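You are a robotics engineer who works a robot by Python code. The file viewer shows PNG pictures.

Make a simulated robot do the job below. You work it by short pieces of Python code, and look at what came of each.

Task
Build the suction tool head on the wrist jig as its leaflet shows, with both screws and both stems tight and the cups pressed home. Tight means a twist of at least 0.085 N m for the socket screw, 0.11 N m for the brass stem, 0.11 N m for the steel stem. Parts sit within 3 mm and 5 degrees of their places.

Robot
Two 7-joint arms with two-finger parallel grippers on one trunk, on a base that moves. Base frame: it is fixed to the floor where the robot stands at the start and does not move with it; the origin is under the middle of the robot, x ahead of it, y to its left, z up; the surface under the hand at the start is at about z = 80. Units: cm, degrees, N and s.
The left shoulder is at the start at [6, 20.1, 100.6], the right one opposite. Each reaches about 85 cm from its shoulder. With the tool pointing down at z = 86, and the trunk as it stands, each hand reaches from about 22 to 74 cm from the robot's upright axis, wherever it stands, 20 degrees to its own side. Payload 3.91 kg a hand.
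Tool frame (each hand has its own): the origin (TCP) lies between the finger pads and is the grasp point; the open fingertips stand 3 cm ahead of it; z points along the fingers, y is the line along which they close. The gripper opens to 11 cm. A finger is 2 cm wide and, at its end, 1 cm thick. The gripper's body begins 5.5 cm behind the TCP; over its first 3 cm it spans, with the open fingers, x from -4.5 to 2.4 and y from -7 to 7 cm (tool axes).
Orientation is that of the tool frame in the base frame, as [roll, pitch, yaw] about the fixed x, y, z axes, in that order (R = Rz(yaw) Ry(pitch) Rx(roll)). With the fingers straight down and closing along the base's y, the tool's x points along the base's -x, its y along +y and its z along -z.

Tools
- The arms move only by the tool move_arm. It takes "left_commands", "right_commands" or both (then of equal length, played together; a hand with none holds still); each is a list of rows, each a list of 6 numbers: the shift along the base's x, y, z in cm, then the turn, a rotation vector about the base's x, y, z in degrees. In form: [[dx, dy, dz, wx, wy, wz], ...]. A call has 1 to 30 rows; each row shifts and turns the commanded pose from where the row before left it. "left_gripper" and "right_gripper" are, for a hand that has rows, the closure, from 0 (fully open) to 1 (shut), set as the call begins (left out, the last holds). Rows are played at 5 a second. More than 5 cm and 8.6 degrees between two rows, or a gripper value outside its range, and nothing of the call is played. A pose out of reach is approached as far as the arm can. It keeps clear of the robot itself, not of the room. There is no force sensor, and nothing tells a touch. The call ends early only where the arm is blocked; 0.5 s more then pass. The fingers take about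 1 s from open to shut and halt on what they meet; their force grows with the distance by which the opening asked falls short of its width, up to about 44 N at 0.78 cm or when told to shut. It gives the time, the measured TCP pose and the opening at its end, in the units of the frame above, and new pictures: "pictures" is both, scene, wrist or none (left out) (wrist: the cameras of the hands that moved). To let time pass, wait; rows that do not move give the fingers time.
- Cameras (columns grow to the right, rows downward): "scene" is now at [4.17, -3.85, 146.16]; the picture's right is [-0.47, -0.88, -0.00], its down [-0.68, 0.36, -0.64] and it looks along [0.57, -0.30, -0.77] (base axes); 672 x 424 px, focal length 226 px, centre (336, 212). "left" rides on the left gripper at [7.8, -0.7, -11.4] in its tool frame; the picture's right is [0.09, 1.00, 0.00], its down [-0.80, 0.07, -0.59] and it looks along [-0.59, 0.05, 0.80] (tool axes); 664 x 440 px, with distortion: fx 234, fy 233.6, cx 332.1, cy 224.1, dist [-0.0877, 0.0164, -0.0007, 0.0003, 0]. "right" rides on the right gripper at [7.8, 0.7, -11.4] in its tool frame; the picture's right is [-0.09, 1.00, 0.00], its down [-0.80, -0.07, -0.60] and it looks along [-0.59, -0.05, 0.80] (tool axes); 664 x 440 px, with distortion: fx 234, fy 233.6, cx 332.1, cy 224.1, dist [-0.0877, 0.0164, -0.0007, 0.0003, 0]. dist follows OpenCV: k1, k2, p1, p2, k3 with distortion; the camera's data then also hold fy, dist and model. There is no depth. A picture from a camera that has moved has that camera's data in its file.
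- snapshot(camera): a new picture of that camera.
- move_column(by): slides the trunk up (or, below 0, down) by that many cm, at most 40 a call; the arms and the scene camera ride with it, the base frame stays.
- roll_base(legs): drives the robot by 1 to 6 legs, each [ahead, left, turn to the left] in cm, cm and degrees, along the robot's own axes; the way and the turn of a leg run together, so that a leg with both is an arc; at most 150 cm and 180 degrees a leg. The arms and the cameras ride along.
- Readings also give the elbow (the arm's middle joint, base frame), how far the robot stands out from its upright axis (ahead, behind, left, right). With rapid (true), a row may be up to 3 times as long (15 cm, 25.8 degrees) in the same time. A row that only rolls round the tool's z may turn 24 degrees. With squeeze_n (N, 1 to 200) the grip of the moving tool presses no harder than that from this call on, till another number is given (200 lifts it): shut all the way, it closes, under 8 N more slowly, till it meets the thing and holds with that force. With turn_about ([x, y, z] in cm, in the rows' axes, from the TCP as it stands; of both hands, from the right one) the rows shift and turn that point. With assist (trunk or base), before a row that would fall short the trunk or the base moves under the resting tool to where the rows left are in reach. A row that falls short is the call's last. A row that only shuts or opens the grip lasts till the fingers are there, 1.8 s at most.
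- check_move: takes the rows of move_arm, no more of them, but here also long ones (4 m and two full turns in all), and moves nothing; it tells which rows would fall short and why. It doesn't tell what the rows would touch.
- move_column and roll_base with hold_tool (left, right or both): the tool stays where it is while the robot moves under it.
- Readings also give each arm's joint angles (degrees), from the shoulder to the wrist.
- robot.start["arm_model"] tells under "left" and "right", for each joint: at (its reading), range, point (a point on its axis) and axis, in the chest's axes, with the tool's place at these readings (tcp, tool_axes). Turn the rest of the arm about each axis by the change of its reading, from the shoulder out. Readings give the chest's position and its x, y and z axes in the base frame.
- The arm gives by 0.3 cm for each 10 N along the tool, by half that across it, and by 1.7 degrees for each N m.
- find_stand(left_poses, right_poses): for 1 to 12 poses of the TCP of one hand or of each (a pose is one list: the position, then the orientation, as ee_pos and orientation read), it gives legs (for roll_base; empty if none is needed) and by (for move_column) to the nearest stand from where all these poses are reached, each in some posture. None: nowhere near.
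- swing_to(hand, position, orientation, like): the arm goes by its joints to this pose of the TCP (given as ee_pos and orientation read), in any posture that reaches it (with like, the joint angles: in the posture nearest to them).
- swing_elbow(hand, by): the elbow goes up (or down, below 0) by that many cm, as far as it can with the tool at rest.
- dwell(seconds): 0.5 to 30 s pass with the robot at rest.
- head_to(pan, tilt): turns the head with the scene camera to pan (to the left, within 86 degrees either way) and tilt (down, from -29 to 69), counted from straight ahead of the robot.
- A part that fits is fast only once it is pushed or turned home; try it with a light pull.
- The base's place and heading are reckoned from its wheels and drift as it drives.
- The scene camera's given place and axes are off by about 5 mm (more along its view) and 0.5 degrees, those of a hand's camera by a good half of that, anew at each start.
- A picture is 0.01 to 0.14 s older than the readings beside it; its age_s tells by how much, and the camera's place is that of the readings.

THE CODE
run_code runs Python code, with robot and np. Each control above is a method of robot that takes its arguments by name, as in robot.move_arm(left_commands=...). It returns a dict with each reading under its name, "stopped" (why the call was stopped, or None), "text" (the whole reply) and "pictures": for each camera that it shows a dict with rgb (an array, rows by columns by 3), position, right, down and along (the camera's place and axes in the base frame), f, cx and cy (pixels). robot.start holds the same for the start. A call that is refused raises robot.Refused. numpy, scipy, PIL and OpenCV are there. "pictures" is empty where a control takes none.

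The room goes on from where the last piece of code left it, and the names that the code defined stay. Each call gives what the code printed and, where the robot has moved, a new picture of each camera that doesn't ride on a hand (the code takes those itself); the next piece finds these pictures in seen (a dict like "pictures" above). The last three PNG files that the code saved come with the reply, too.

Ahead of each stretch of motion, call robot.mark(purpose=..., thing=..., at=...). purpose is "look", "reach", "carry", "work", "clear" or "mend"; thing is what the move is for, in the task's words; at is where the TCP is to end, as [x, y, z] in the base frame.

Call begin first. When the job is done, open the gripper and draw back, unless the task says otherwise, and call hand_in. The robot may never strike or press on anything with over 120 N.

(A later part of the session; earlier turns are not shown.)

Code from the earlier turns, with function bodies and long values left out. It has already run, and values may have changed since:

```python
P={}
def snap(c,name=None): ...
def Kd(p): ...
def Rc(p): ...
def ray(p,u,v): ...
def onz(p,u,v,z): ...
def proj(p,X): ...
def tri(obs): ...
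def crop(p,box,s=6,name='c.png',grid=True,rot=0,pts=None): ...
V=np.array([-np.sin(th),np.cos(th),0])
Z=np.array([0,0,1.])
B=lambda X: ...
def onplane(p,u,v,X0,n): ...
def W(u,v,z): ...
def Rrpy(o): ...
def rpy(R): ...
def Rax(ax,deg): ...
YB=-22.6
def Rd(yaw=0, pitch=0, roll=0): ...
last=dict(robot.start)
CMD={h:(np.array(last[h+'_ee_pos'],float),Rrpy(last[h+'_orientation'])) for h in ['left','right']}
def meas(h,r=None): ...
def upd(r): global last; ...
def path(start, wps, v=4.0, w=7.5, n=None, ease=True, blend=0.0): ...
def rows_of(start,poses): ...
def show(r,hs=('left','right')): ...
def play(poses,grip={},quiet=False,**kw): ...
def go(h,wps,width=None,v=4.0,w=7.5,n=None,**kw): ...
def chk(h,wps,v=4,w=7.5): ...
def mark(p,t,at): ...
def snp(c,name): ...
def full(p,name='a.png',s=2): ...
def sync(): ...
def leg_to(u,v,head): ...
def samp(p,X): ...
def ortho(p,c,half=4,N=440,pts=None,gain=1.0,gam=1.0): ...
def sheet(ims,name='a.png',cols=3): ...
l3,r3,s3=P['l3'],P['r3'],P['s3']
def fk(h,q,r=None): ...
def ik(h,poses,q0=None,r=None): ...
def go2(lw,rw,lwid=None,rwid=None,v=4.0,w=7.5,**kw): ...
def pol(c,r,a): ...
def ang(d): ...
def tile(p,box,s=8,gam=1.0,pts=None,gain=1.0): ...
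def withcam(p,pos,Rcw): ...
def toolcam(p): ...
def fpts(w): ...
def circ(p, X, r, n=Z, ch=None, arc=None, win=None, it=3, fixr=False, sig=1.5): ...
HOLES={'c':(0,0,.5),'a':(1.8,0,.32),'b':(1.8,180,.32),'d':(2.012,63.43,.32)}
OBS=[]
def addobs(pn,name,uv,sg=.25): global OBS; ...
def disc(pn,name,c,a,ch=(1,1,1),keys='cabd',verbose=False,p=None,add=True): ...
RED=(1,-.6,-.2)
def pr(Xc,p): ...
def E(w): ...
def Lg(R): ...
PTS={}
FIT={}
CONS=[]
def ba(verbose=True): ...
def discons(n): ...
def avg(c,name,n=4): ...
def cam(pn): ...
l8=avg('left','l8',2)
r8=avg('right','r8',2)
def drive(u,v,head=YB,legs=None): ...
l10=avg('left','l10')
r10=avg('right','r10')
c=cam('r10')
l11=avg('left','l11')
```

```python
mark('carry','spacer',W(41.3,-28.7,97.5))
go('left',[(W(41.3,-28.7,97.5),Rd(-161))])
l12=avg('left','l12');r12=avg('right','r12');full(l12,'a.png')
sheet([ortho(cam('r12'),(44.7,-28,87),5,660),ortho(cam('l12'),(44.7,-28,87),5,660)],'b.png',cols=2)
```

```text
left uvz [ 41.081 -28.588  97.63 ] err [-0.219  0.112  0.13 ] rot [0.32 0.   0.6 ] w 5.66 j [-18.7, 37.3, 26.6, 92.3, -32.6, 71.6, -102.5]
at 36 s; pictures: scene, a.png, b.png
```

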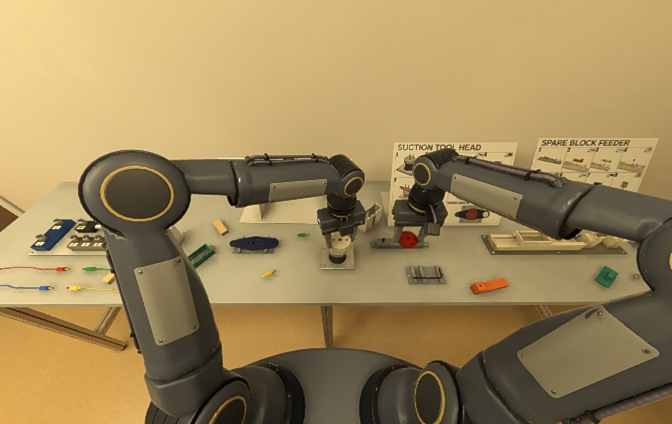

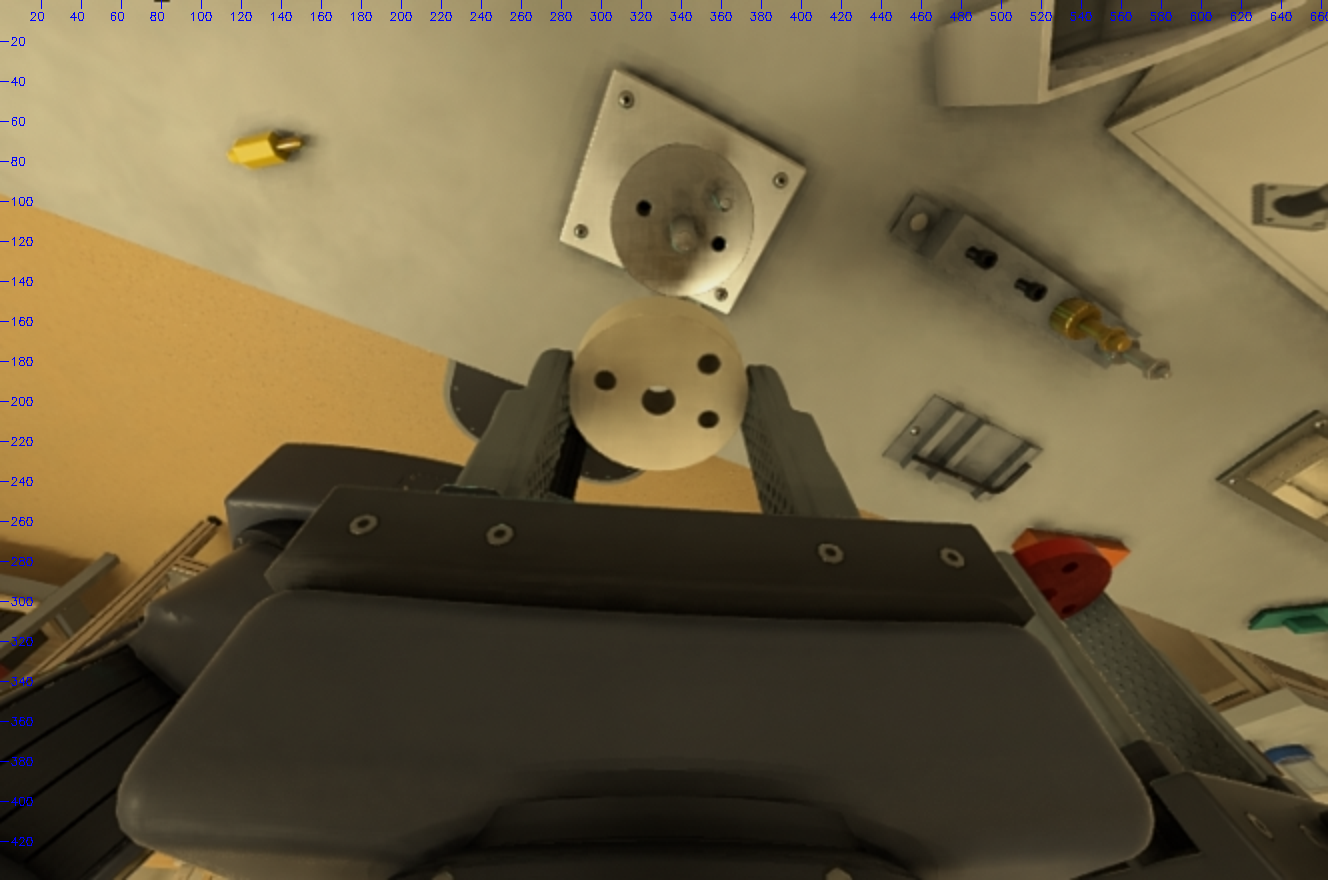

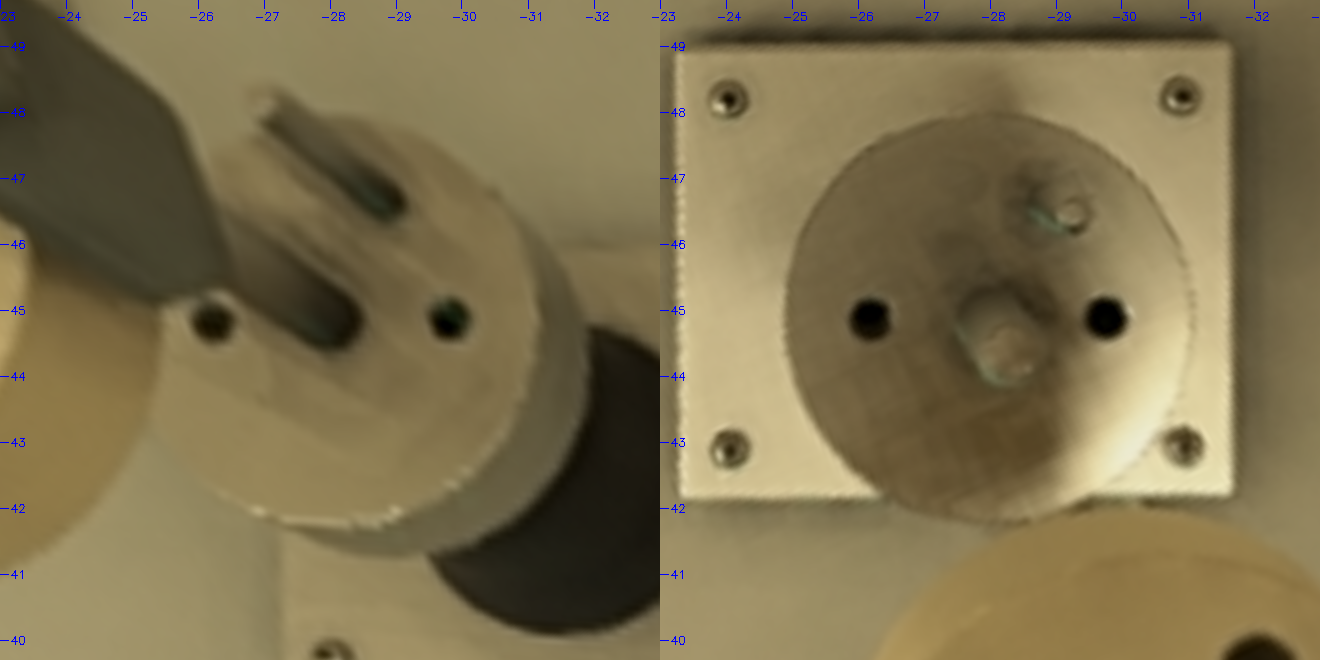

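```python
def feat(pn,name,X,r,ch=(1,1,1),sg=.25,emax=.4,**kw):
    p=cam(pn);X,r,e=circ(p,X,r,ch=ch,**kw);print(' ',pn,name,B(X),'r %.2f e %.2f'%(r,e),'' if e<emax else 'SKIP')
    if e<emax: addobs(pn,name,proj(p,X)[0],sg)
    return X
for pn,ua,ub in [('l12',(44.88,-29.78),(44.88,-26.2)),('r12',(44.85,-29.5),(44.8,-25.9)),('r10',(44.8,-29.8),(44.77,-26.25))]:
    feat(pn,'ja',W(*ua,87),.3);feat(pn,'jb',W(*ub,87),.3)
c=cam('l12')
RV={'v1':(312.5,49),'v2':(390,89),'v3':(290.5,115),'v4':(360.5,146.5)}
for k,uv in RV.items(): PTS[k]=onz(c,*uv,80.9);print(k,B(PTS[k]))
ims=[]
for pn in ['l12','l11','r10','r12']:
    for k in RV: ims.append(ortho(cam(pn),B(PTS[k]),1.2,240))
sheet(ims,cols=4)
```

```text
l12 ja [ 44.874 -29.758  87.   ] r 0.31 e 0.13 
  l12 jb [ 44.849 -26.187  87.   ] r 0.31 e 0.12 
  r12 ja [ 44.858 -29.824  87.   ] r 0.30 e 0.11 
  r12 jb [ 44.81  -26.229  87.   ] r 0.30 e 0.14 
  r10 ja [ 44.772 -29.841  87.   ] r 0.29 e 0.47 SKIP
  r10 jb [ 44.742 -26.26   87.   ] r 0.30 e 0.12 
v1 [ 48.205 -23.559  80.9  ]
v2 [ 48.31 -32.35  80.9 ]
v3 [ 41.435 -23.665  80.9  ]
v4 [ 41.488 -32.454  80.9  ]
at 36 s; pictures: a.png
```

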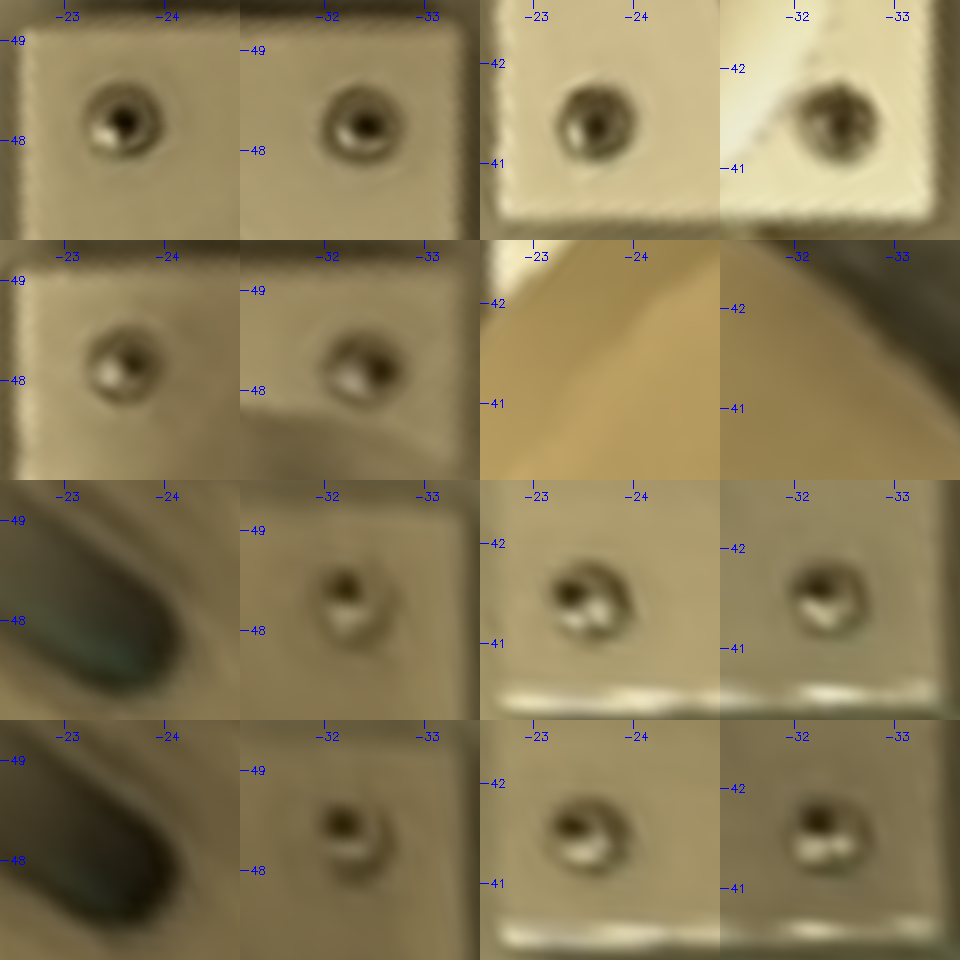

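```python
for pn,ks in [('l12','1234'),('l11','12'),('r10','34'),('r12','34')]:
    for k in ks: feat(pn,'v'+k,PTS['v'+k],.39,sg=.35,fixr=True,win=.2,emax=.5)
feat('r10','ja',W(44.77,-29.8,87),.3,fixr=True,win=.15,emax=.5)
CONS.append((['ja','jb','v1','v2','v3','v4'],lambda a,b,v1,v2,v3,v4:np.r_[(a[2]-b[2])/.01,(np.linalg.norm(a-b)-3.6)/.015,((a+b)/2-(v1+v2+v3+v4)/4)[:2]/.03,(v1[2]-v2[2])/.01,(v1[2]-v3[2])/.01,(v1[2]-v4[2])/.01,(v1+v4-v2-v3)[:2]/.02]))
ba(2)
def inhand(pn,z,a0,ch,c0=(0,0),keys='cabd'):
    # holes in the tool frame; returns centre and direction of hole a
    p=toolcam(P[pn]);out={}
    d=lambda R_,A_:R_*np.array([np.cos(np.radians(A_)),-np.sin(np.radians(A_)),0])
    c,r,e=circ(p,[c0[0],c0[1],z],.52,n=[0,0,-1],ch=ch)
    Q=[];M=[]
    for k in keys:
        R_,A_,r0=HOLES[k];X,r,e=circ(p,c+d(R_,a0+A_),r0+.02,n=[0,0,-1],ch=ch);Q.append(X);M.append(d(R_,A_));print('  ',k,X,'r %.2f e %.2f'%(r,e))
    Q=np.array(Q);M=np.array(M);zq=Q[:,0]+1j*Q[:,1];zm=M[:,0]+1j*M[:,1]
    k=np.vdot(zm-zm.mean(),zq-zq.mean())/np.vdot(zm-zm.mean(),zm-zm.mean());c=zq.mean()-k*zm.mean()
    print('  scale %.4f angle %.2f'%(abs(k),-np.degrees(np.angle(k))),'centre',c,'res',np.abs(zq-c-k*zm))
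    return np.array([c.real,c.imag,z]),-np.degrees(np.angle(k)),abs(k)
# tool angle: 0 along tool x, rising anticlockwise as seen from the wrist
hs=inhand('l12',1.82,161+90,(1,1,1))
hr=inhand('r12',2.46,220+70+90,RED)
```

```text
l12 v1 [ 48.192 -23.597  80.9  ] r 0.39 e 0.38 
  l12 v2 [ 48.249 -32.333  80.9  ] r 0.39 e 0.57 SKIP
  l12 v3 [ 41.398 -23.634  80.9  ] r 0.39 e 0.44 
  l12 v4 [ 41.437 -32.436  80.9  ] r 0.39 e 0.16 
  l11 v1 [ 48.136 -23.585  80.9  ] r 0.39 e 0.27 
  l11 v2 [ 48.195 -32.344  80.9  ] r 0.39 e 0.23 
  r10 v3 [ 41.4   -23.608  80.9  ] r 0.39 e 0.30 
  r10 v4 [ 41.462 -32.363  80.9  ] r 0.39 e 0.17 
  r12 v3 [ 41.449 -23.571  80.9  ] r 0.39 e 0.19 
  r12 v4 [ 41.488 -32.394  80.9  ] r 0.39 e 0.25 
  r10 ja [ 44.79  -29.832  87.   ] r 0.30 e 0.18 
cost 126.72368492451277 267
mountL [-0.148  0.172  0.315 -0.345  0.05  -0.042] [0.056 0.041 0.074 0.115 0.139 0.103]
mountR [-0.08   0.06   0.111 -0.07   0.042  0.   ] [0.058 0.046 0.076 0.135 0.142 0.103]
ft [-0.019 -0.006  0.048]
l11 n 1 rms 0.05 true-read [ 0.075 -0.063 -0.044] ('true-cmd', array([-0.145,  0.187,  0.016]), array([0.462, 0.222, 0.426]))
l12 n 5 rms 0.04 true-read [ 0.037 -0.008 -0.064] ('true-cmd', array([-0.182,  0.104,  0.066]), array([ 0.27 , -0.036,  0.54 ]))
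l3 n 8 rms 0.09 true-read [-0.11   0.04  -0.092] 
l4 n 8 rms 0.05 true-read [-0.184 -0.005 -0.079] ('true-cmd', array([-0.147,  0.061,  0.101]), array([ 0.152,  0.052, -0.096]))
l5 n 4 rms 0.04 true-read [-0.112 -0.011 -0.073] ('true-cmd', array([-0.143,  0.018,  0.027]), array([ 0.107,  0.047, -0.033]))
l6 n 4 rms 0.04 true-read [-0.065  0.054 -0.025] ('true-cmd', array([-0.205,  0.139, -0.035]), array([ 0.018,  0.063, -0.058]))
l7 n 4 rms 0.04 true-read [-0.092 -0.07  -0.051] ('true-cmd', array([-0.201,  0.107, -0.061]), array([ 0.076,  0.023, -0.065]))
r10 n 4 rms 0.07 true-read [ 0.05  -0.08   0.018] ('true-cmd', array([-0.084,  0.171, -0.022]), array([0.053, 0.23 , 0.085]))
r12 n 4 rms 0.07 true-read [-0.048  0.017  0.023] ('true-cmd', array([-0.106,  0.083, -0.047]), array([0.133, 0.25 , 0.055]))
r3 n 4 rms 0.14 true-read [-0.087 -0.023 -0.053] 
r4 n 8 rms 0.08 true-read [ 0.095 -0.045  0.021] ('true-cmd', array([-0.089, -0.014, -0.039]), array([-0.091, -0.015,  0.088]))
r5 n 4 rms 0.03 true-read [0.07  0.062 0.045] ('true-cmd', array([-0.074, -0.026, -0.105]), array([0.007, 0.138, 0.243]))
r7 n 4 rms 0.07 true-read [0.016 0.062 0.035] ('true-cmd', array([-0.091,  0.019, -0.095]), array([-0.075,  0.173,  0.229]))
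ft rms [0.29, 0.24, 0.29, 0.36]
ja [ 44.823 -29.753  86.927] [0.057 0.058 0.121]
jb [ 44.782 -26.159  86.925] [0.059 0.066 0.129]
rda [66.439 28.262 80.601] [0.043 0.054 0.109]
rdb [68.762 25.513 80.6  ] [0.044 0.059 0.108]
rdc [67.6   26.887 80.6  ] [0.043 0.056 0.108]
rdd [65.646 26.412 80.601] [0.045 0.056 0.108]
sp2a [74.846 57.769 81.426] [0.078 0.046 0.124]
sp2b [73.666 54.367 81.427] [0.073 0.047 0.125]
sp2c [74.257 56.069 81.427] [0.075 0.046 0.125]
sp2d [72.848 57.502 81.427] [0.074 0.047 0.125]
spa [74.956 49.951 81.54 ] [0.099 0.057 0.177]
spb [73.492 46.665 81.541] [0.096 0.054 0.177]
spc [74.225 48.307 81.54 ] [0.097 0.055 0.177]
spd [72.944 49.862 81.54 ] [0.098 0.056 0.177]
v1 [ 48.135 -23.55   80.807] [0.072 0.066 0.355]
v3 [ 41.361 -23.617  80.979] [0.063 0.085 0.172]
v4 [ 41.414 -32.393  80.987] [0.06  0.062 0.157]
   c [0.015 0.006 1.82 ] r 0.53 e 0.64
   a [-0.539  1.701  1.82 ] r 0.34 e 0.17
   b [ 0.616 -1.699  1.82 ] r 0.34 e 0.16
   d [1.443 1.432 1.82 ] r 0.34 e 0.21
  scale 0.9978 angle -108.77 centre (0.030989609140529506+0.0032330295513967044j) res [0.016 0.008 0.007 0.001]
   c [-0.023  0.02   2.46 ] r 0.51 e 0.30
   a [ 1.688 -0.595  2.46 ] r 0.35 e 0.41
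   b [-1.75   0.626  2.46 ] r 0.31 e 0.35
   d [ 0.207 -1.972  2.46 ] r 0.32 e 0.33
  scale 1.0077 angle 19.63 centre (-0.030582872872236377+0.02299693310791695j) res [0.008 0.013 0.013 0.019]
at 36 s; pictures: none, as the robot has not moved
```

```python
def offs(pn):
    t,R=cam(pn)['true'];c,Rc_=P[pn]['cmd'];return t-c,R@Rc_.T
def cmd_for(t,R,off): return (np.array(t)-off[0],off[1].T@R)
JC=(PTS['ja']+PTS['jb'])/2;JA=0.5
def place_pose(h,z,JC,JA):
    c,a,_=h;R=Rd(((JA-270-a)+180)%360-180);t=JC-R@np.array([c[0],c[1],0]);t[2]=z;return t,R
off=offs('l12')
T=cmd_for(*place_pose(hs,93.9,JC,JA),off)
mark('carry','spacer',T[0])
go('left',[T],v=2)
l13=avg('left','l13');r13=avg('right','r13');full(l13,'a.png');crop(r13,(420,110,580,260),6,'b.png')
```

```text
left uvz [ 44.863 -27.707  93.91 ] err [-0.092  0.36   0.076] rot [0.27 0.28 0.57] w 5.66 j [-15.9, 43.0, 24.6, 88.8, -35.2, 68.4, -106.3]
at 37 s; pictures: scene, a.png, b.png
```

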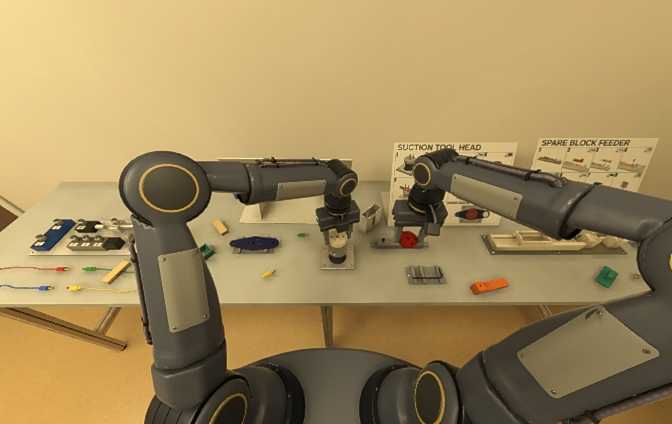

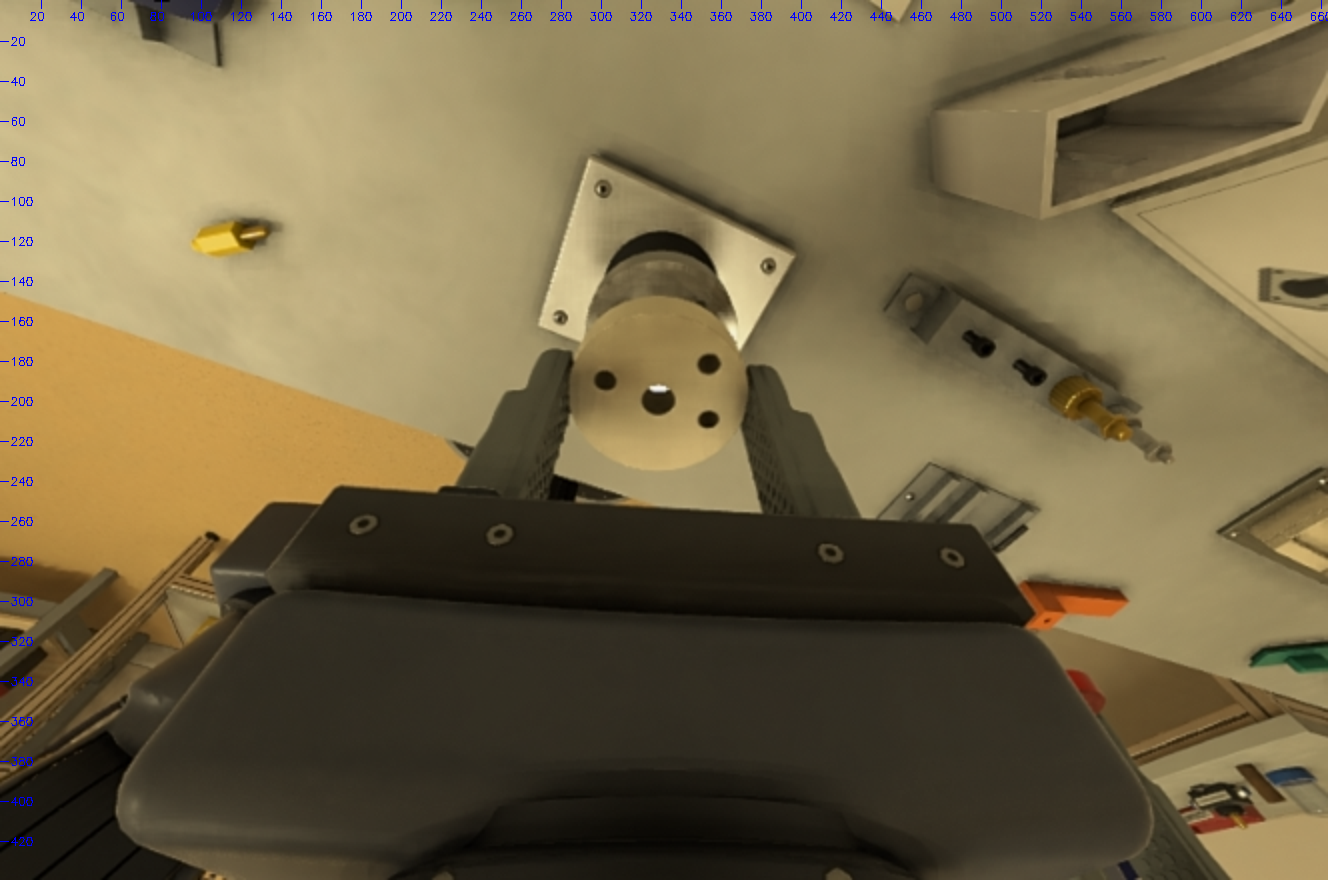

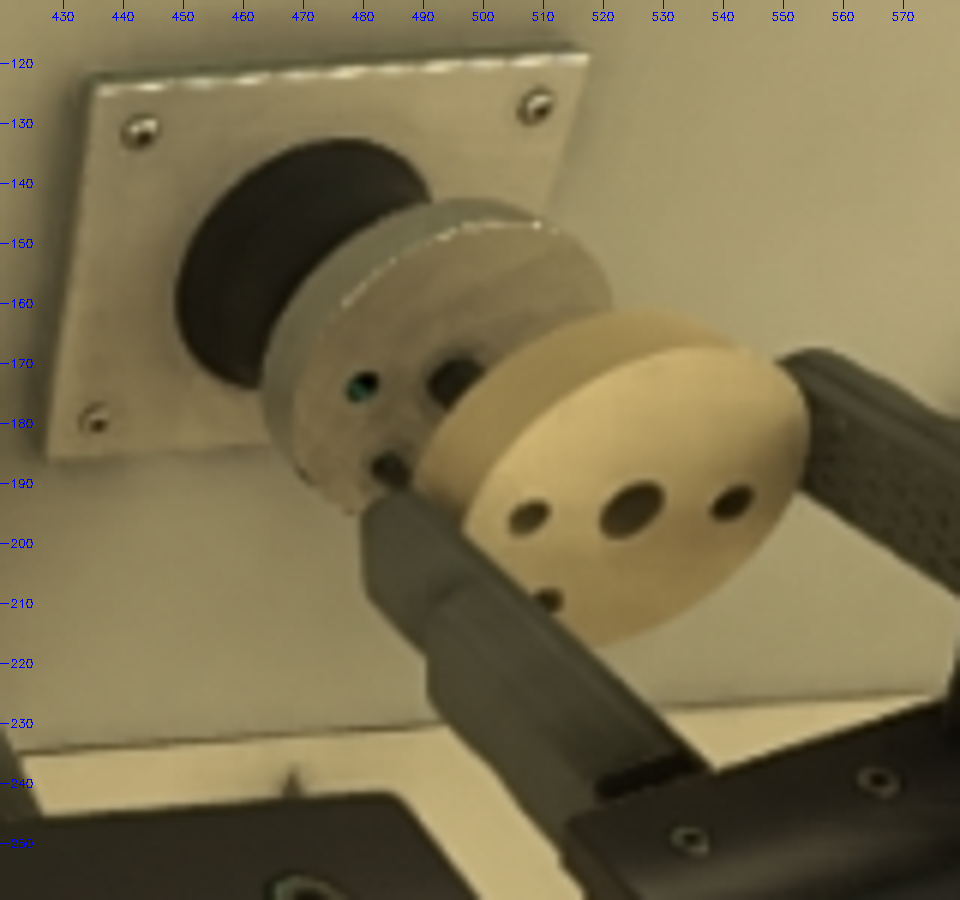

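```python
PTS['v2']=PTS['v1']+PTS['v4']-PTS['v3']
for k in '1234': PTS['v'+k][2]=80.95
feat('l12','v2',PTS['v2'],.39,sg=.5,fixr=True,win=.15,emax=.6)
def rivets(pn,ks,pre='v'):
    for k in ks:
        p=cam(pn);X=PTS[pre+k]
        X,_,_=circ(p,X,.39,ch=(1,1,1),fixr=True,win=.3,it=2)
        feat(pn,pre+k,X,.39,sg=.35,fixr=True,win=.14,emax=.5)
rivets('l13','123');rivets('r13','234');feat('r13','ja',PTS['ja'],.3,fixr=True)
c=cam('l13');t,R=c['true'];cs=t+R@hs[0]
disc('r13','h13',cs,.5,p=cam('r13'),keys='cab');disc('l13','h13',cs,.5,p=c,keys='abd');addobs('l13','h13c',proj(toolcam(l13),hs[0])[0])
CONS.append((['h13a','h13b','h13c'],lambda a,b,c:np.r_[(np.linalg.norm(a-b)-3.6)/.015,((a+b)/2-c)/.02]))
ba(1)
JC=(PTS['ja']+PTS['jb'])/2
print('jig',B(JC),ang(PTS['ja']-PTS['jb']),'spacer',B(PTS['h13c']),ang(PTS['h13a']-PTS['h13b']),B(PTS['h13c']-JC))
t,R=FIT['l13']['true'];print(R.T@(PTS['h13c']-t),B(R[:,2]))
```

```text
l12 v2 [ 48.206 -32.318  80.95 ] r 0.39 e 0.25 
  l13 v1 [ 48.144 -23.563  80.95 ] r 0.39 e 0.14 
  l13 v2 [ 48.212 -32.319  80.95 ] r 0.39 e 0.17 
  l13 v3 [ 41.391 -23.615  80.95 ] r 0.39 e 0.16 
  r13 v2 [ 48.221 -32.332  80.95 ] r 0.39 e 0.21 
  r13 v3 [ 41.421 -23.606  80.95 ] r 0.39 e 0.15 
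  r13 v4 [ 41.476 -32.441  80.95 ] r 0.39 e 0.28 
  r13 ja [ 44.895 -29.778  86.927] r 0.30 e 0.11 
r13 h13 [ 44.926 -27.757  91.99 ]  c[r0.53 e0.11] a[r0.33 e0.13 R1.806 A-0.1] b[r0.33 e0.12 R1.788 A0.1]
l13 h13 [ 44.841 -27.865  91.99 ]  a[r0.34 e0.17 R1.792 A0.5] b[r0.34 e0.14 R1.797 A-0.0] d[r0.34 e0.22 R2.009 A0.3]
cost 155.39065880972692 322
mountL [-0.15   0.156  0.291 -0.394  0.097 -0.046] [0.051 0.037 0.068 0.101 0.126 0.099]
mountR [-0.084  0.06   0.105 -0.063  0.067 -0.007] [0.052 0.042 0.071 0.118 0.129 0.098]
ft [-0.018 -0.006  0.051]
l11 n 2 rms 0.08 true-read [ 0.068 -0.067 -0.034] ('true-cmd', array([-0.152,  0.183,  0.026]), array([0.455, 0.225, 0.423]))
l12 n 6 rms 0.10 true-read [ 0.038  0.006 -0.073] ('true-cmd', array([-0.181,  0.118,  0.057]), array([ 0.294, -0.036,  0.547]))
l13 n 6 rms 0.07 true-read [-0.054 -0.124 -0.084] ('true-cmd', array([-0.146,  0.236, -0.008]), array([0.185, 0.181, 0.361]))
l3 n 8 rms 0.09 true-read [-0.1    0.028 -0.087] 
l4 n 8 rms 0.05 true-read [-0.178 -0.003 -0.08 ] ('true-cmd', array([-0.142,  0.063,  0.1  ]), array([ 0.151,  0.05 , -0.091]))
l5 n 4 rms 0.04 true-read [-0.112 -0.012 -0.076] ('true-cmd', array([-0.142,  0.017,  0.024]), array([ 0.106,  0.047, -0.034]))
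l6 n 4 rms 0.04 true-read [-0.064  0.054 -0.024] ('true-cmd', array([-0.205,  0.138, -0.034]), array([ 0.018,  0.063, -0.058]))
l7 n 4 rms 0.04 true-read [-0.093 -0.068 -0.049] ('true-cmd', array([-0.202,  0.108, -0.059]), array([ 0.077,  0.024, -0.065]))
r10 n 4 rms 0.08 true-read [ 0.054 -0.091  0.016] ('true-cmd', array([-0.081,  0.16 , -0.024]), array([0.046, 0.227, 0.086]))
r12 n 4 rms 0.07 true-read [-0.045  0.006  0.022] ('true-cmd', array([-0.103,  0.073, -0.048]), array([0.125, 0.247, 0.056]))
r13 n 7 rms 0.12 true-read [-0.041  0.01   0.025] ('true-cmd', array([-0.094,  0.067, -0.045]), array([0.143, 0.252, 0.046]))
r3 n 4 rms 0.14 true-read [-0.084 -0.022 -0.05 ] 
r4 n 8 rms 0.08 true-read [ 0.093 -0.046  0.024] ('true-cmd', array([-0.091, -0.015, -0.036]), array([-0.088, -0.015,  0.084]))
r5 n 4 rms 0.03 true-read [0.064 0.065 0.043] ('true-cmd', array([-0.08 , -0.023, -0.107]), array([0.008, 0.139, 0.243]))
r7 n 4 rms 0.07 true-read [0.009 0.066 0.031] ('true-cmd', array([-0.098,  0.023, -0.099]), array([-0.074,  0.175,  0.228]))
ft rms [0.28, 0.25, 0.3, 0.35]
jig [ 44.812 -27.946  86.888] 0.755873929717904 spacer [ 44.845 -27.815  92.036] 0.13123315016530146 [0.033 0.131 5.147]
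[ 0.048 -0.003  1.79 ] [-0.004 -0.001 -1.   ]
at 37 s; pictures: none, as the robot has not moved
```

```python
def rel(h,du=0,dv=0,dz=0,yaw=0,base=None):
    p,R=base or CMD[h];return (p+W(du,dv,dz),Rax(Z,yaw)@R)
mark('carry','spacer',rel('left',-.03,-.13,-3.6)[0])
go('left',[rel('left',-.03,-.13,-.35,.4),rel('left',-.03,-.13,-1.7,.4)],v=.45)
l14=avg('left','l14');r14=avg('right','r14')
h=inhand('l14',1.82,161+90,(1,1,1),keys='abd')
sheet([tile(l14,(250,90,410,260),4),tile(r14,(420,100,580,270),4)],cols=2)
```

```text
left uvz [ 44.829 -27.938  92.14 ] err [-0.096  0.259  0.006] rot [0.27 0.28 0.17] w 5.66 j [-15.8, 44.5, 23.8, 89.9, -36.2, 66.1, -105.3]
   a [-0.543  1.699  1.82 ] r 0.34 e 0.15
   b [ 0.615 -1.706  1.82 ] r 0.34 e 0.15
   d [1.441 1.43  1.82 ] r 0.34 e 0.22
  scale 0.9986 angle -108.85 centre (0.03420097070191053-0.002865600823182324j) res [0.004 0.002 0.004]
at 39 s; pictures: scene, a.png
```

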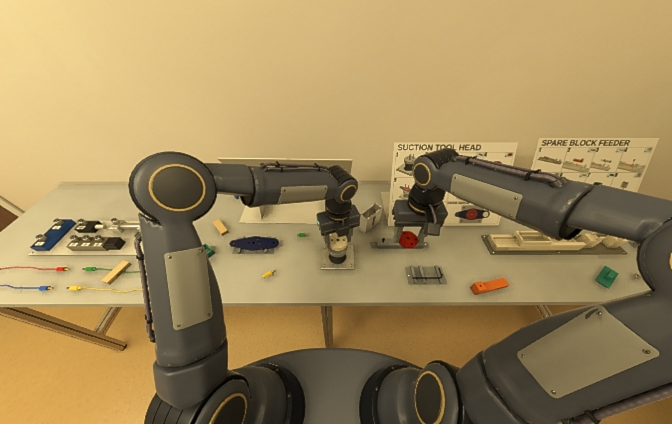

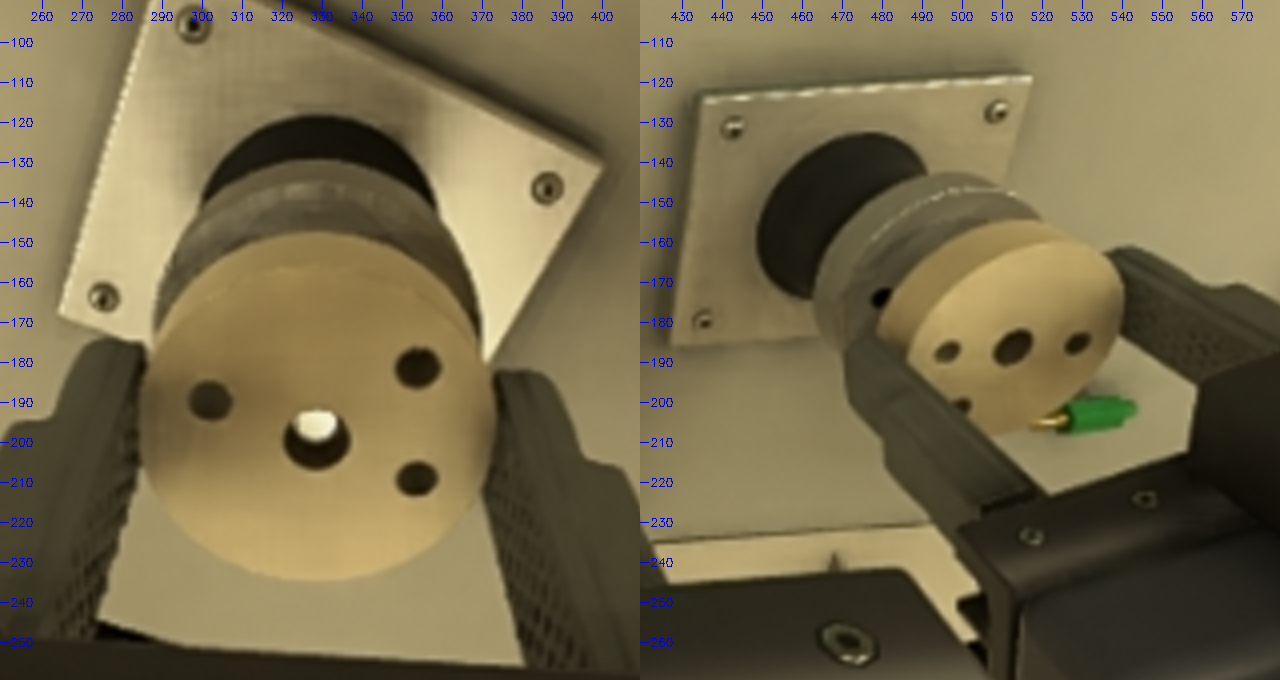

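```python
go('left',[rel('left',0,0,-2.0)],v=.5)
l15=avg('left','l15');r15=avg('right','r15')
h=inhand('l15',1.82,161+90,(1,1,1),keys='ab')
def spacer_top(pn,z):
    p=cam(pn);return [circ(p,pol([JC[0],JC[1],z],1.8,a),.33,ch=(1,1,1))[0] for a in (.5,180.5)]
rivets('r15','234')
for z in (88.3,88.4,88.5): print(z,[B(x) for x in spacer_top('r15',z)])
sheet([tile(l15,(250,90,410,260),4),tile(r15,(420,100,580,270),4)],cols=2)
```

```text
left uvz [ 44.913 -27.881  90.31 ] err [-0.011  0.316  0.176] rot [0.3  0.19 0.17] w 5.7 j [-15.5, 46.0, 23.0, 91.1, -37.4, 63.4, -104.6]
   a [-0.545  1.701  1.82 ] r 0.34 e 0.17
   b [ 0.613 -1.703  1.82 ] r 0.34 e 0.14
  scale 0.9987 angle -108.80 centre (0.03414434744393081-0.0012577876303902303j) res [0. 0.]
  r15 v2 [ 48.229 -32.302  80.91 ] r 0.39 e 0.24 
  r15 v3 [ 41.42  -23.581  80.911] r 0.39 e 0.15 
  r15 v4 [ 41.472 -32.381  80.911] r 0.39 e 0.21 
88.3 [array([ 44.945, -29.606,  88.3  ]), array([ 44.952, -25.998,  88.3  ])]
88.4 [array([ 44.892, -29.677,  88.4  ]), array([ 44.895, -26.087,  88.4  ])]
88.5 [array([ 44.839, -29.746,  88.5  ]), array([ 44.846, -26.173,  88.5  ])]
at 40 s; pictures: scene, a.png
```

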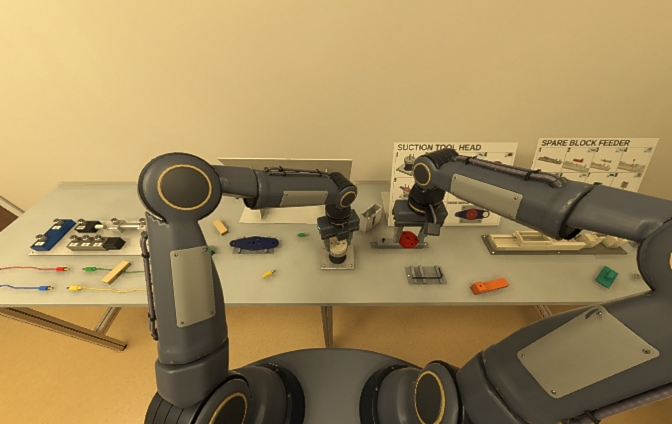

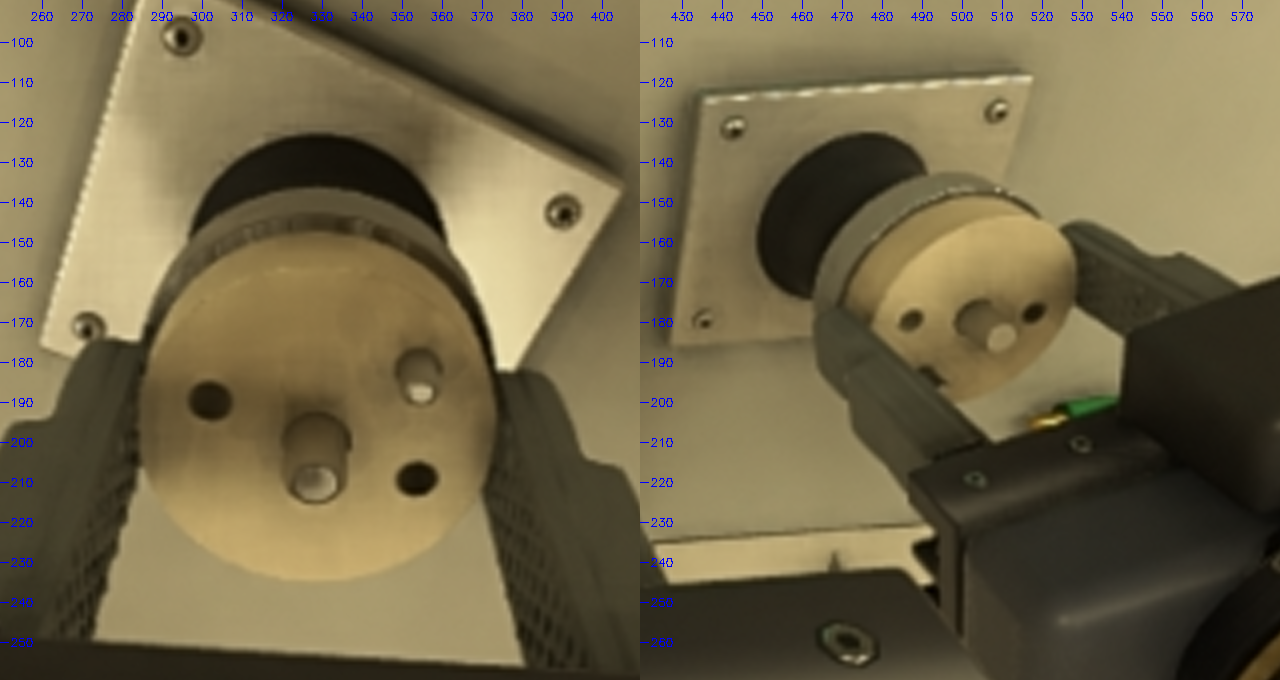

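```python
X,e=tri([(cam('l10'),434,73.5),(cam('r10'),651,174.5)]);print(B(X),e)
PC=B(X)
mark('clear','spacer',rel('left',0,0,5)[0])
go('left',[CMD['left']],width=7.6,squeeze_n=30,quiet=True)
mark('reach','plate',W(PC[0],PC[1],90))
go('left',[rel('left',0,0,4.5),(W(46,-19,96.5),Rd(-140)),(W(PC[0],PC[1]+0.5,90),Rd(-90))])
l16=avg('left','l16');r16=avg('right','r16');full(l16,'a.png')
sheet([ortho(cam('l16'),(PC[0],PC[1],PC[2]),9,660,gam=.6),tile(r16,(420,100,580,265),4)],'b.png',cols=2)
```

```text
[49.42   1.079 81.746] [array([-0.6, -0.5]), array([-0.3,  0.6])]
left uvz [49.281  1.829 89.96 ] err [-0.139  0.25  -0.04 ] rot [0.3 0.5 0.4] w 7.57 j [9.3, 31.0, 4.9, 91.6, -26.9, 58.9, -80.2]
at 44 s; pictures: scene, a.png, b.png
```

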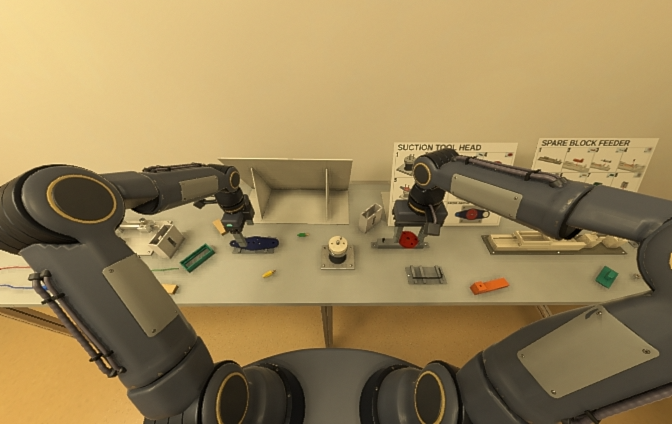

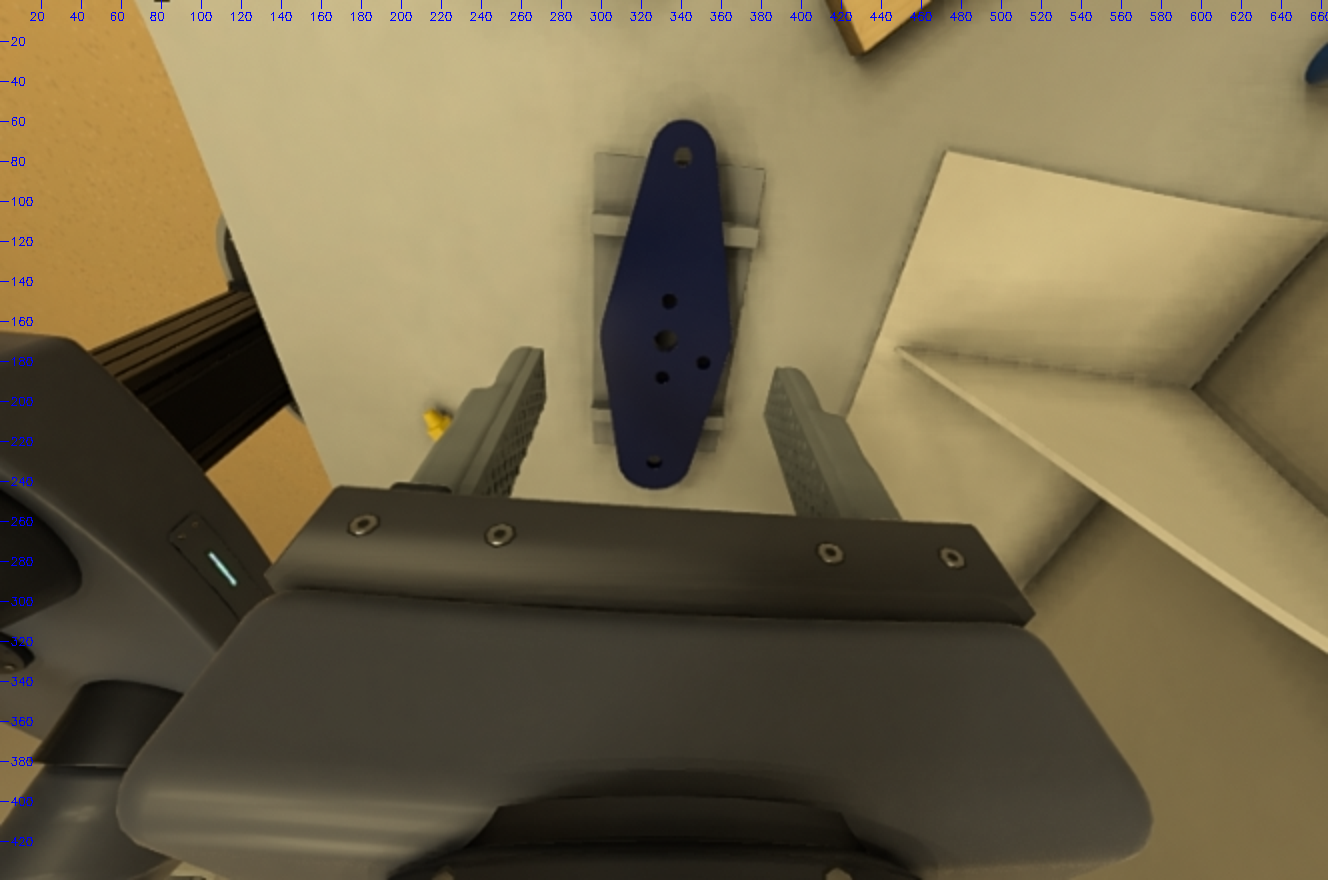

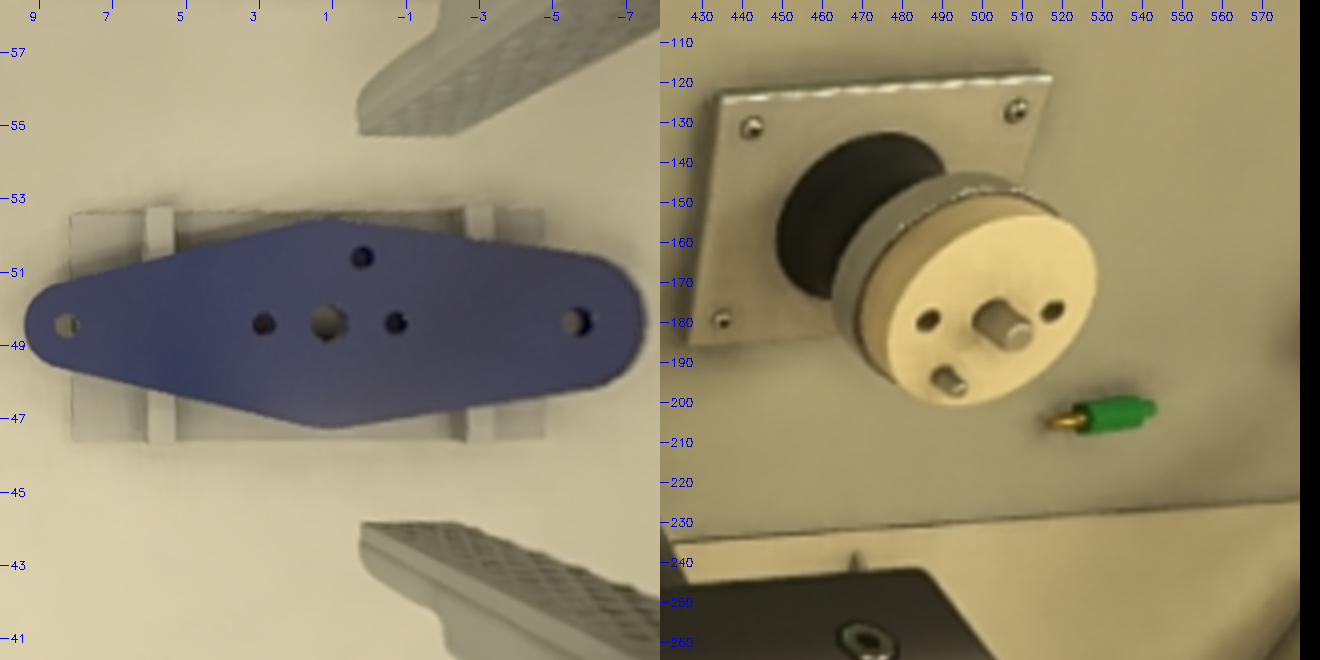

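```python
BLU=(-1,-.3,1.2)
z=81.8
for pn in ['l16','l10']:
    o=disc(pn,'pl',W(49.55,1.1,z),0,BLU,p=cam(pn))
    feat(pn,'plw',o['c']-6.8*V,.42,ch=BLU)
feat('l16','pln',W(49.52,8.25,z),.33,ch=BLU)
for pn in ['r16']:
    rivets(pn,'234');feat(pn,'plw',W(49.55,-5.7,z),.42,ch=BLU,emax=.6)
discons('pl');CONS.append((['plw','plc'],lambda a,b:(a[2]-b[2])/.02))
ba(0)
for k in 'cabdw': print(k,B(PTS['pl'+k]))
print(ang(PTS['plw']-PTS['plc']),np.linalg.norm(PTS['plw']-PTS['plc']),B(offs('l16')[0]),B(Lg(offs('l16')[1])))
sheet([ortho(FIT['l16'],(49.55,-5.7,PTS['plc'][2]),2.5,440,gam=.5),ortho(FIT['l16'],(49.55,1.1,PTS['plc'][2]),3.2,440,gam=.5),ortho(FIT['r16'],(49.55,-4,PTS['plc'][2]),5,440,gam=.5)])
```

```text
l16 pl [49.546  1.119 81.8  ]  c[r0.49 e0.51] a[r0.21 e0.72 R1.769 A-0.7] b[r0.25 e0.57 R1.839 A-1.4] d[r0.23 e0.52 R1.944 A1.9]
  l16 plw [49.605 -5.474 81.8  ] r 0.26 e 0.32 
l10 pl [49.472  0.977 81.8  ]  c[r0.47 e0.42] a[r0.23 e0.25 R1.776 A-1.0] b[r0.25 e0.30 R1.794 A2.3] d[r0.21 e0.26 R1.957 A-0.4]
  l10 plw [49.492 -5.867 81.8  ] r 0.27 e 0.43 SKIP
  l16 pln [49.534  8.264 81.8  ] r 0.31 e 0.22 
  r16 v2 [ 48.174 -32.372  80.91 ] r 0.39 e 0.28 
  r16 v3 [ 41.389 -23.67   80.911] r 0.39 e 0.17 
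  r16 v4 [ 41.467 -32.432  80.911] r 0.39 e 0.15 
  r16 plw [49.362 -5.784 81.8  ] r 0.82 e 0.53 
Traceback (most recent call last):
  File "code36", line 12, in <module>
    for k in 'cabdw': print(k,B(PTS['pl'+k]))
                                ~~~^^^^^^^^
KeyError: 'plc'
at 44 s; pictures: none, as the robot has not moved
```

```python
OBS=[o for o in OBS if not o[1].startswith('pl')]
def boost(p):
    q=dict(p);f=p['f32'];b=f[...,2]
    q['f32']=np.dstack([f[...,0],f[...,1],b]);return q
sheet([ortho(cam('l16'),(49.55,-5.7,81.8),2.5,440,gain=3),ortho(cam('l16'),(49.55,1.1,81.8),3.2,440,gain=3),ortho(cam('r16'),(49.55,-4,81.8),5,440,gain=3),
ortho(cam('l10'),(49.55,-5.7,81.8),2.5,440,gain=3),ortho(cam('l10'),(49.55,1.1,81.8),3.2,440,gain=3),ortho(cam('l16'),(49.55,8,81.8),2.5,440,gain=3)])
```

```text
at 44 s; pictures: a.png
```

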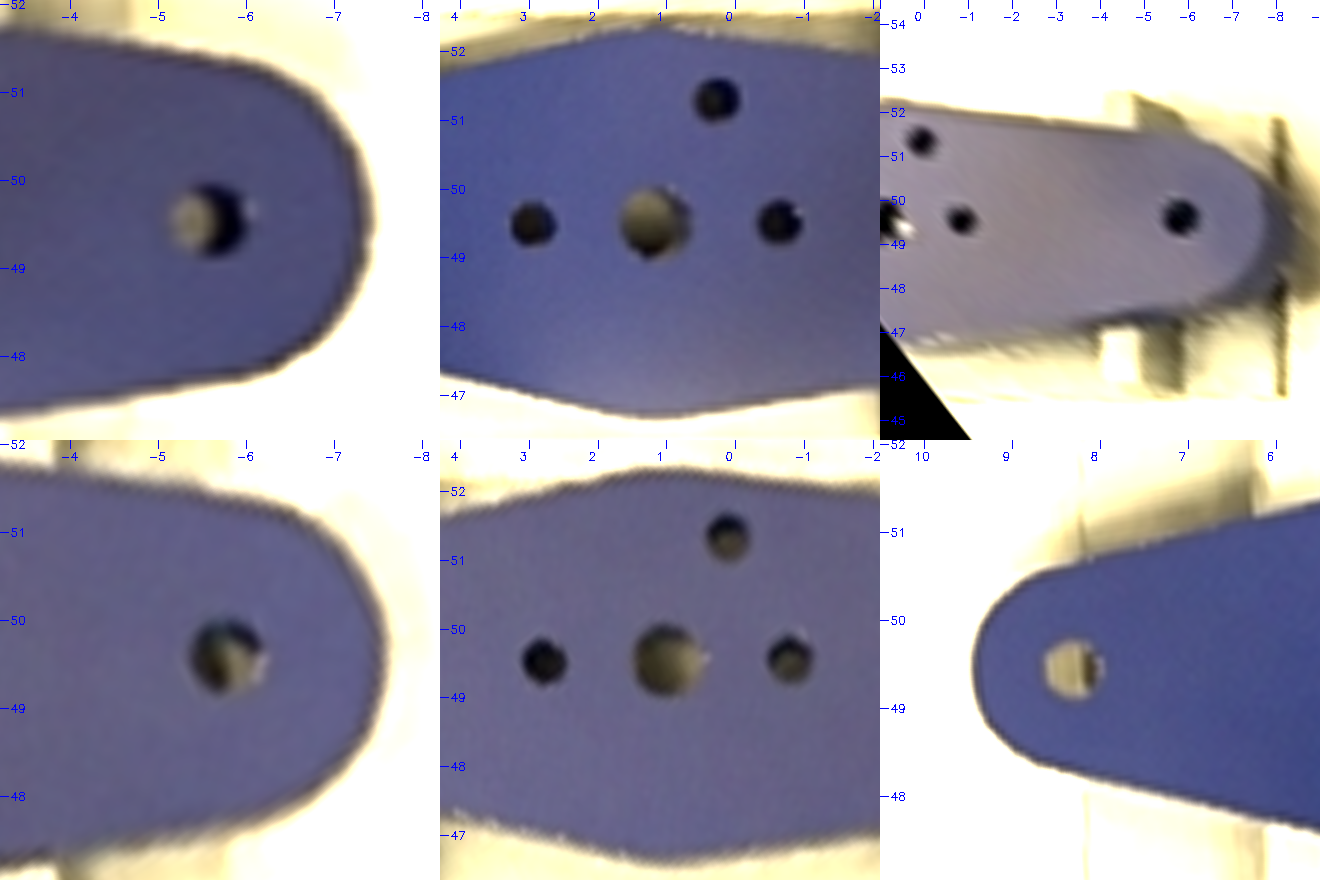

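```python
def plate_feats(pn,name,c,a,keys='abdwn',win=.16):
    spec={'a':(1.8,0,.32,(-.2,0,1)),'b':(1.8,180,.32,(-.2,0,1)),'d':(2.012,63.43,.32,(-.2,0,1)),'c':(0,0,.52,(-.7,0,1)),'w':(6.75,0,.42,None),'n':(7.2,180,.33,None)}
    for k in keys:
        R_,A_,r0,ch=spec[k];feat(pn,name+k,pol(c,R_,a+A_),r0,ch=ch,fixr=True,win=win,emax=.5,sg=.25 if k in 'abd' else .4)
plate_feats('l16','pl',W(49.52,1.15,81.8),0.3,'abdcwn')
plate_feats('l10','pl',W(49.53,0.99,81.8),0.3,'abdcw')
plate_feats('r16','pl',W(49.53,0.92,81.8),0.3,'adw',win=.3)
ba(0)
for k in 'cabdw': print(k,B(PTS['pl'+k]))
print(ang(PTS['plw']-PTS['plc']),np.linalg.norm(PTS['plw']-PTS['plc']),B(offs('l16')[0]),B(Lg(offs('l16')[1])))
zt=PTS['plc'][2]
o=[o for o in OBS if o[1]=='pln'][0];X=onz(FIT['l16'],o[2],o[3],zt);print('narrow',B(X-PTS['plc']))
sheet([tile(FIT['r16'],(580,140,664,210),12,gam=.6)])
```

```text
l16 pla [49.503 -0.63  81.8  ] r 0.32 e 0.30 
  l16 plb [49.487  2.942 81.8  ] r 0.32 e 0.21 
  l16 pld [51.29  0.27 81.8 ] r 0.32 e 0.19 
  l16 plc [49.494  1.158 81.8  ] r 0.52 e 0.38 
  l16 plw [49.531 -5.566 81.8  ] r 0.42 e 0.26 
  l16 pln [49.444  8.322 81.8  ] r 0.33 e 0.63 SKIP
  l10 pla [49.537 -0.796 81.8  ] r 0.32 e 0.11 
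  l10 plb [49.514  2.774 81.8  ] r 0.32 e 0.18 
  l10 pld [51.32   0.102 81.8  ] r 0.32 e 0.13 
  l10 plc [49.525  0.986 81.8  ] r 0.52 e 0.25 
  l10 plw [49.588 -5.775 81.8  ] r 0.42 e 0.24 
  r16 pla [49.528 -0.878 81.8  ] r 0.32 e 0.18 
  r16 pld [51.329  0.056 81.8  ] r 0.32 e 0.16 
  r16 plw [49.601 -5.843 81.8  ] r 0.42 e 0.20 
c [49.533  1.065 81.652]
a [49.544 -0.734 81.651]
b [49.522  2.865 81.651]
d [51.34   0.178 81.653]
w [49.594 -5.727 81.651]
0.5118740695358771 6.793011407643954 [-0.194  0.163 -0.058] [0.222 0.316 0.362]
Traceback (most recent call last):
  File "code38", line 13, in <module>
    o=[o for o in OBS if o[1]=='pln'][0];X=onz(FIT['l16'],o[2],o[3],zt);print('narrow',B(X-PTS['plc']))
      ~~~~~~~~~~~~~~~~~~~~~~~~~~~~~~~^^^
IndexError: list index out of range
at 44 s; pictures: none, as the robot has not moved
```

```python
t=PTS['plc'].copy();t[2]=83.97;t+=-0.1*V
T=cmd_for(t,Rd(-90+.5),offs('l16'))
mark('reach','plate',T[0])
go('left',[(T[0]+2.5*Z,T[1]),T],width=7.0,v=1.6)
l17=avg('left','l17')
plate_feats('l17','pl',PTS['plc'],.5,'abdc',win=.22)
sheet([tile(l17,(250,60,410,260),4,gam=.6)])
c=cam('l17');t,R=c['true'];print(R.T@(PTS['plc']-t))
```

```text
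left uvz [49.547  1.008 84.07 ] err [-0.179  0.206  0.042] rot [0.02 0.41 0.56] w 6.96 j [10.2, 37.3, 3.5, 93.7, -28.9, 50.1, -78.0]
  l17 pla [49.537 -0.801 81.652] r 0.32 e 0.14 
  l17 plb [49.5    2.821 81.652] r 0.32 e 0.18 
  l17 pld [51.348  0.12  81.652] r 0.32 e 0.14 
  l17 plc [49.523  1.02  81.652] r 0.52 e 0.34 
[ 0.113 -0.029  2.412]
at 45 s; pictures: scene, a.png
```

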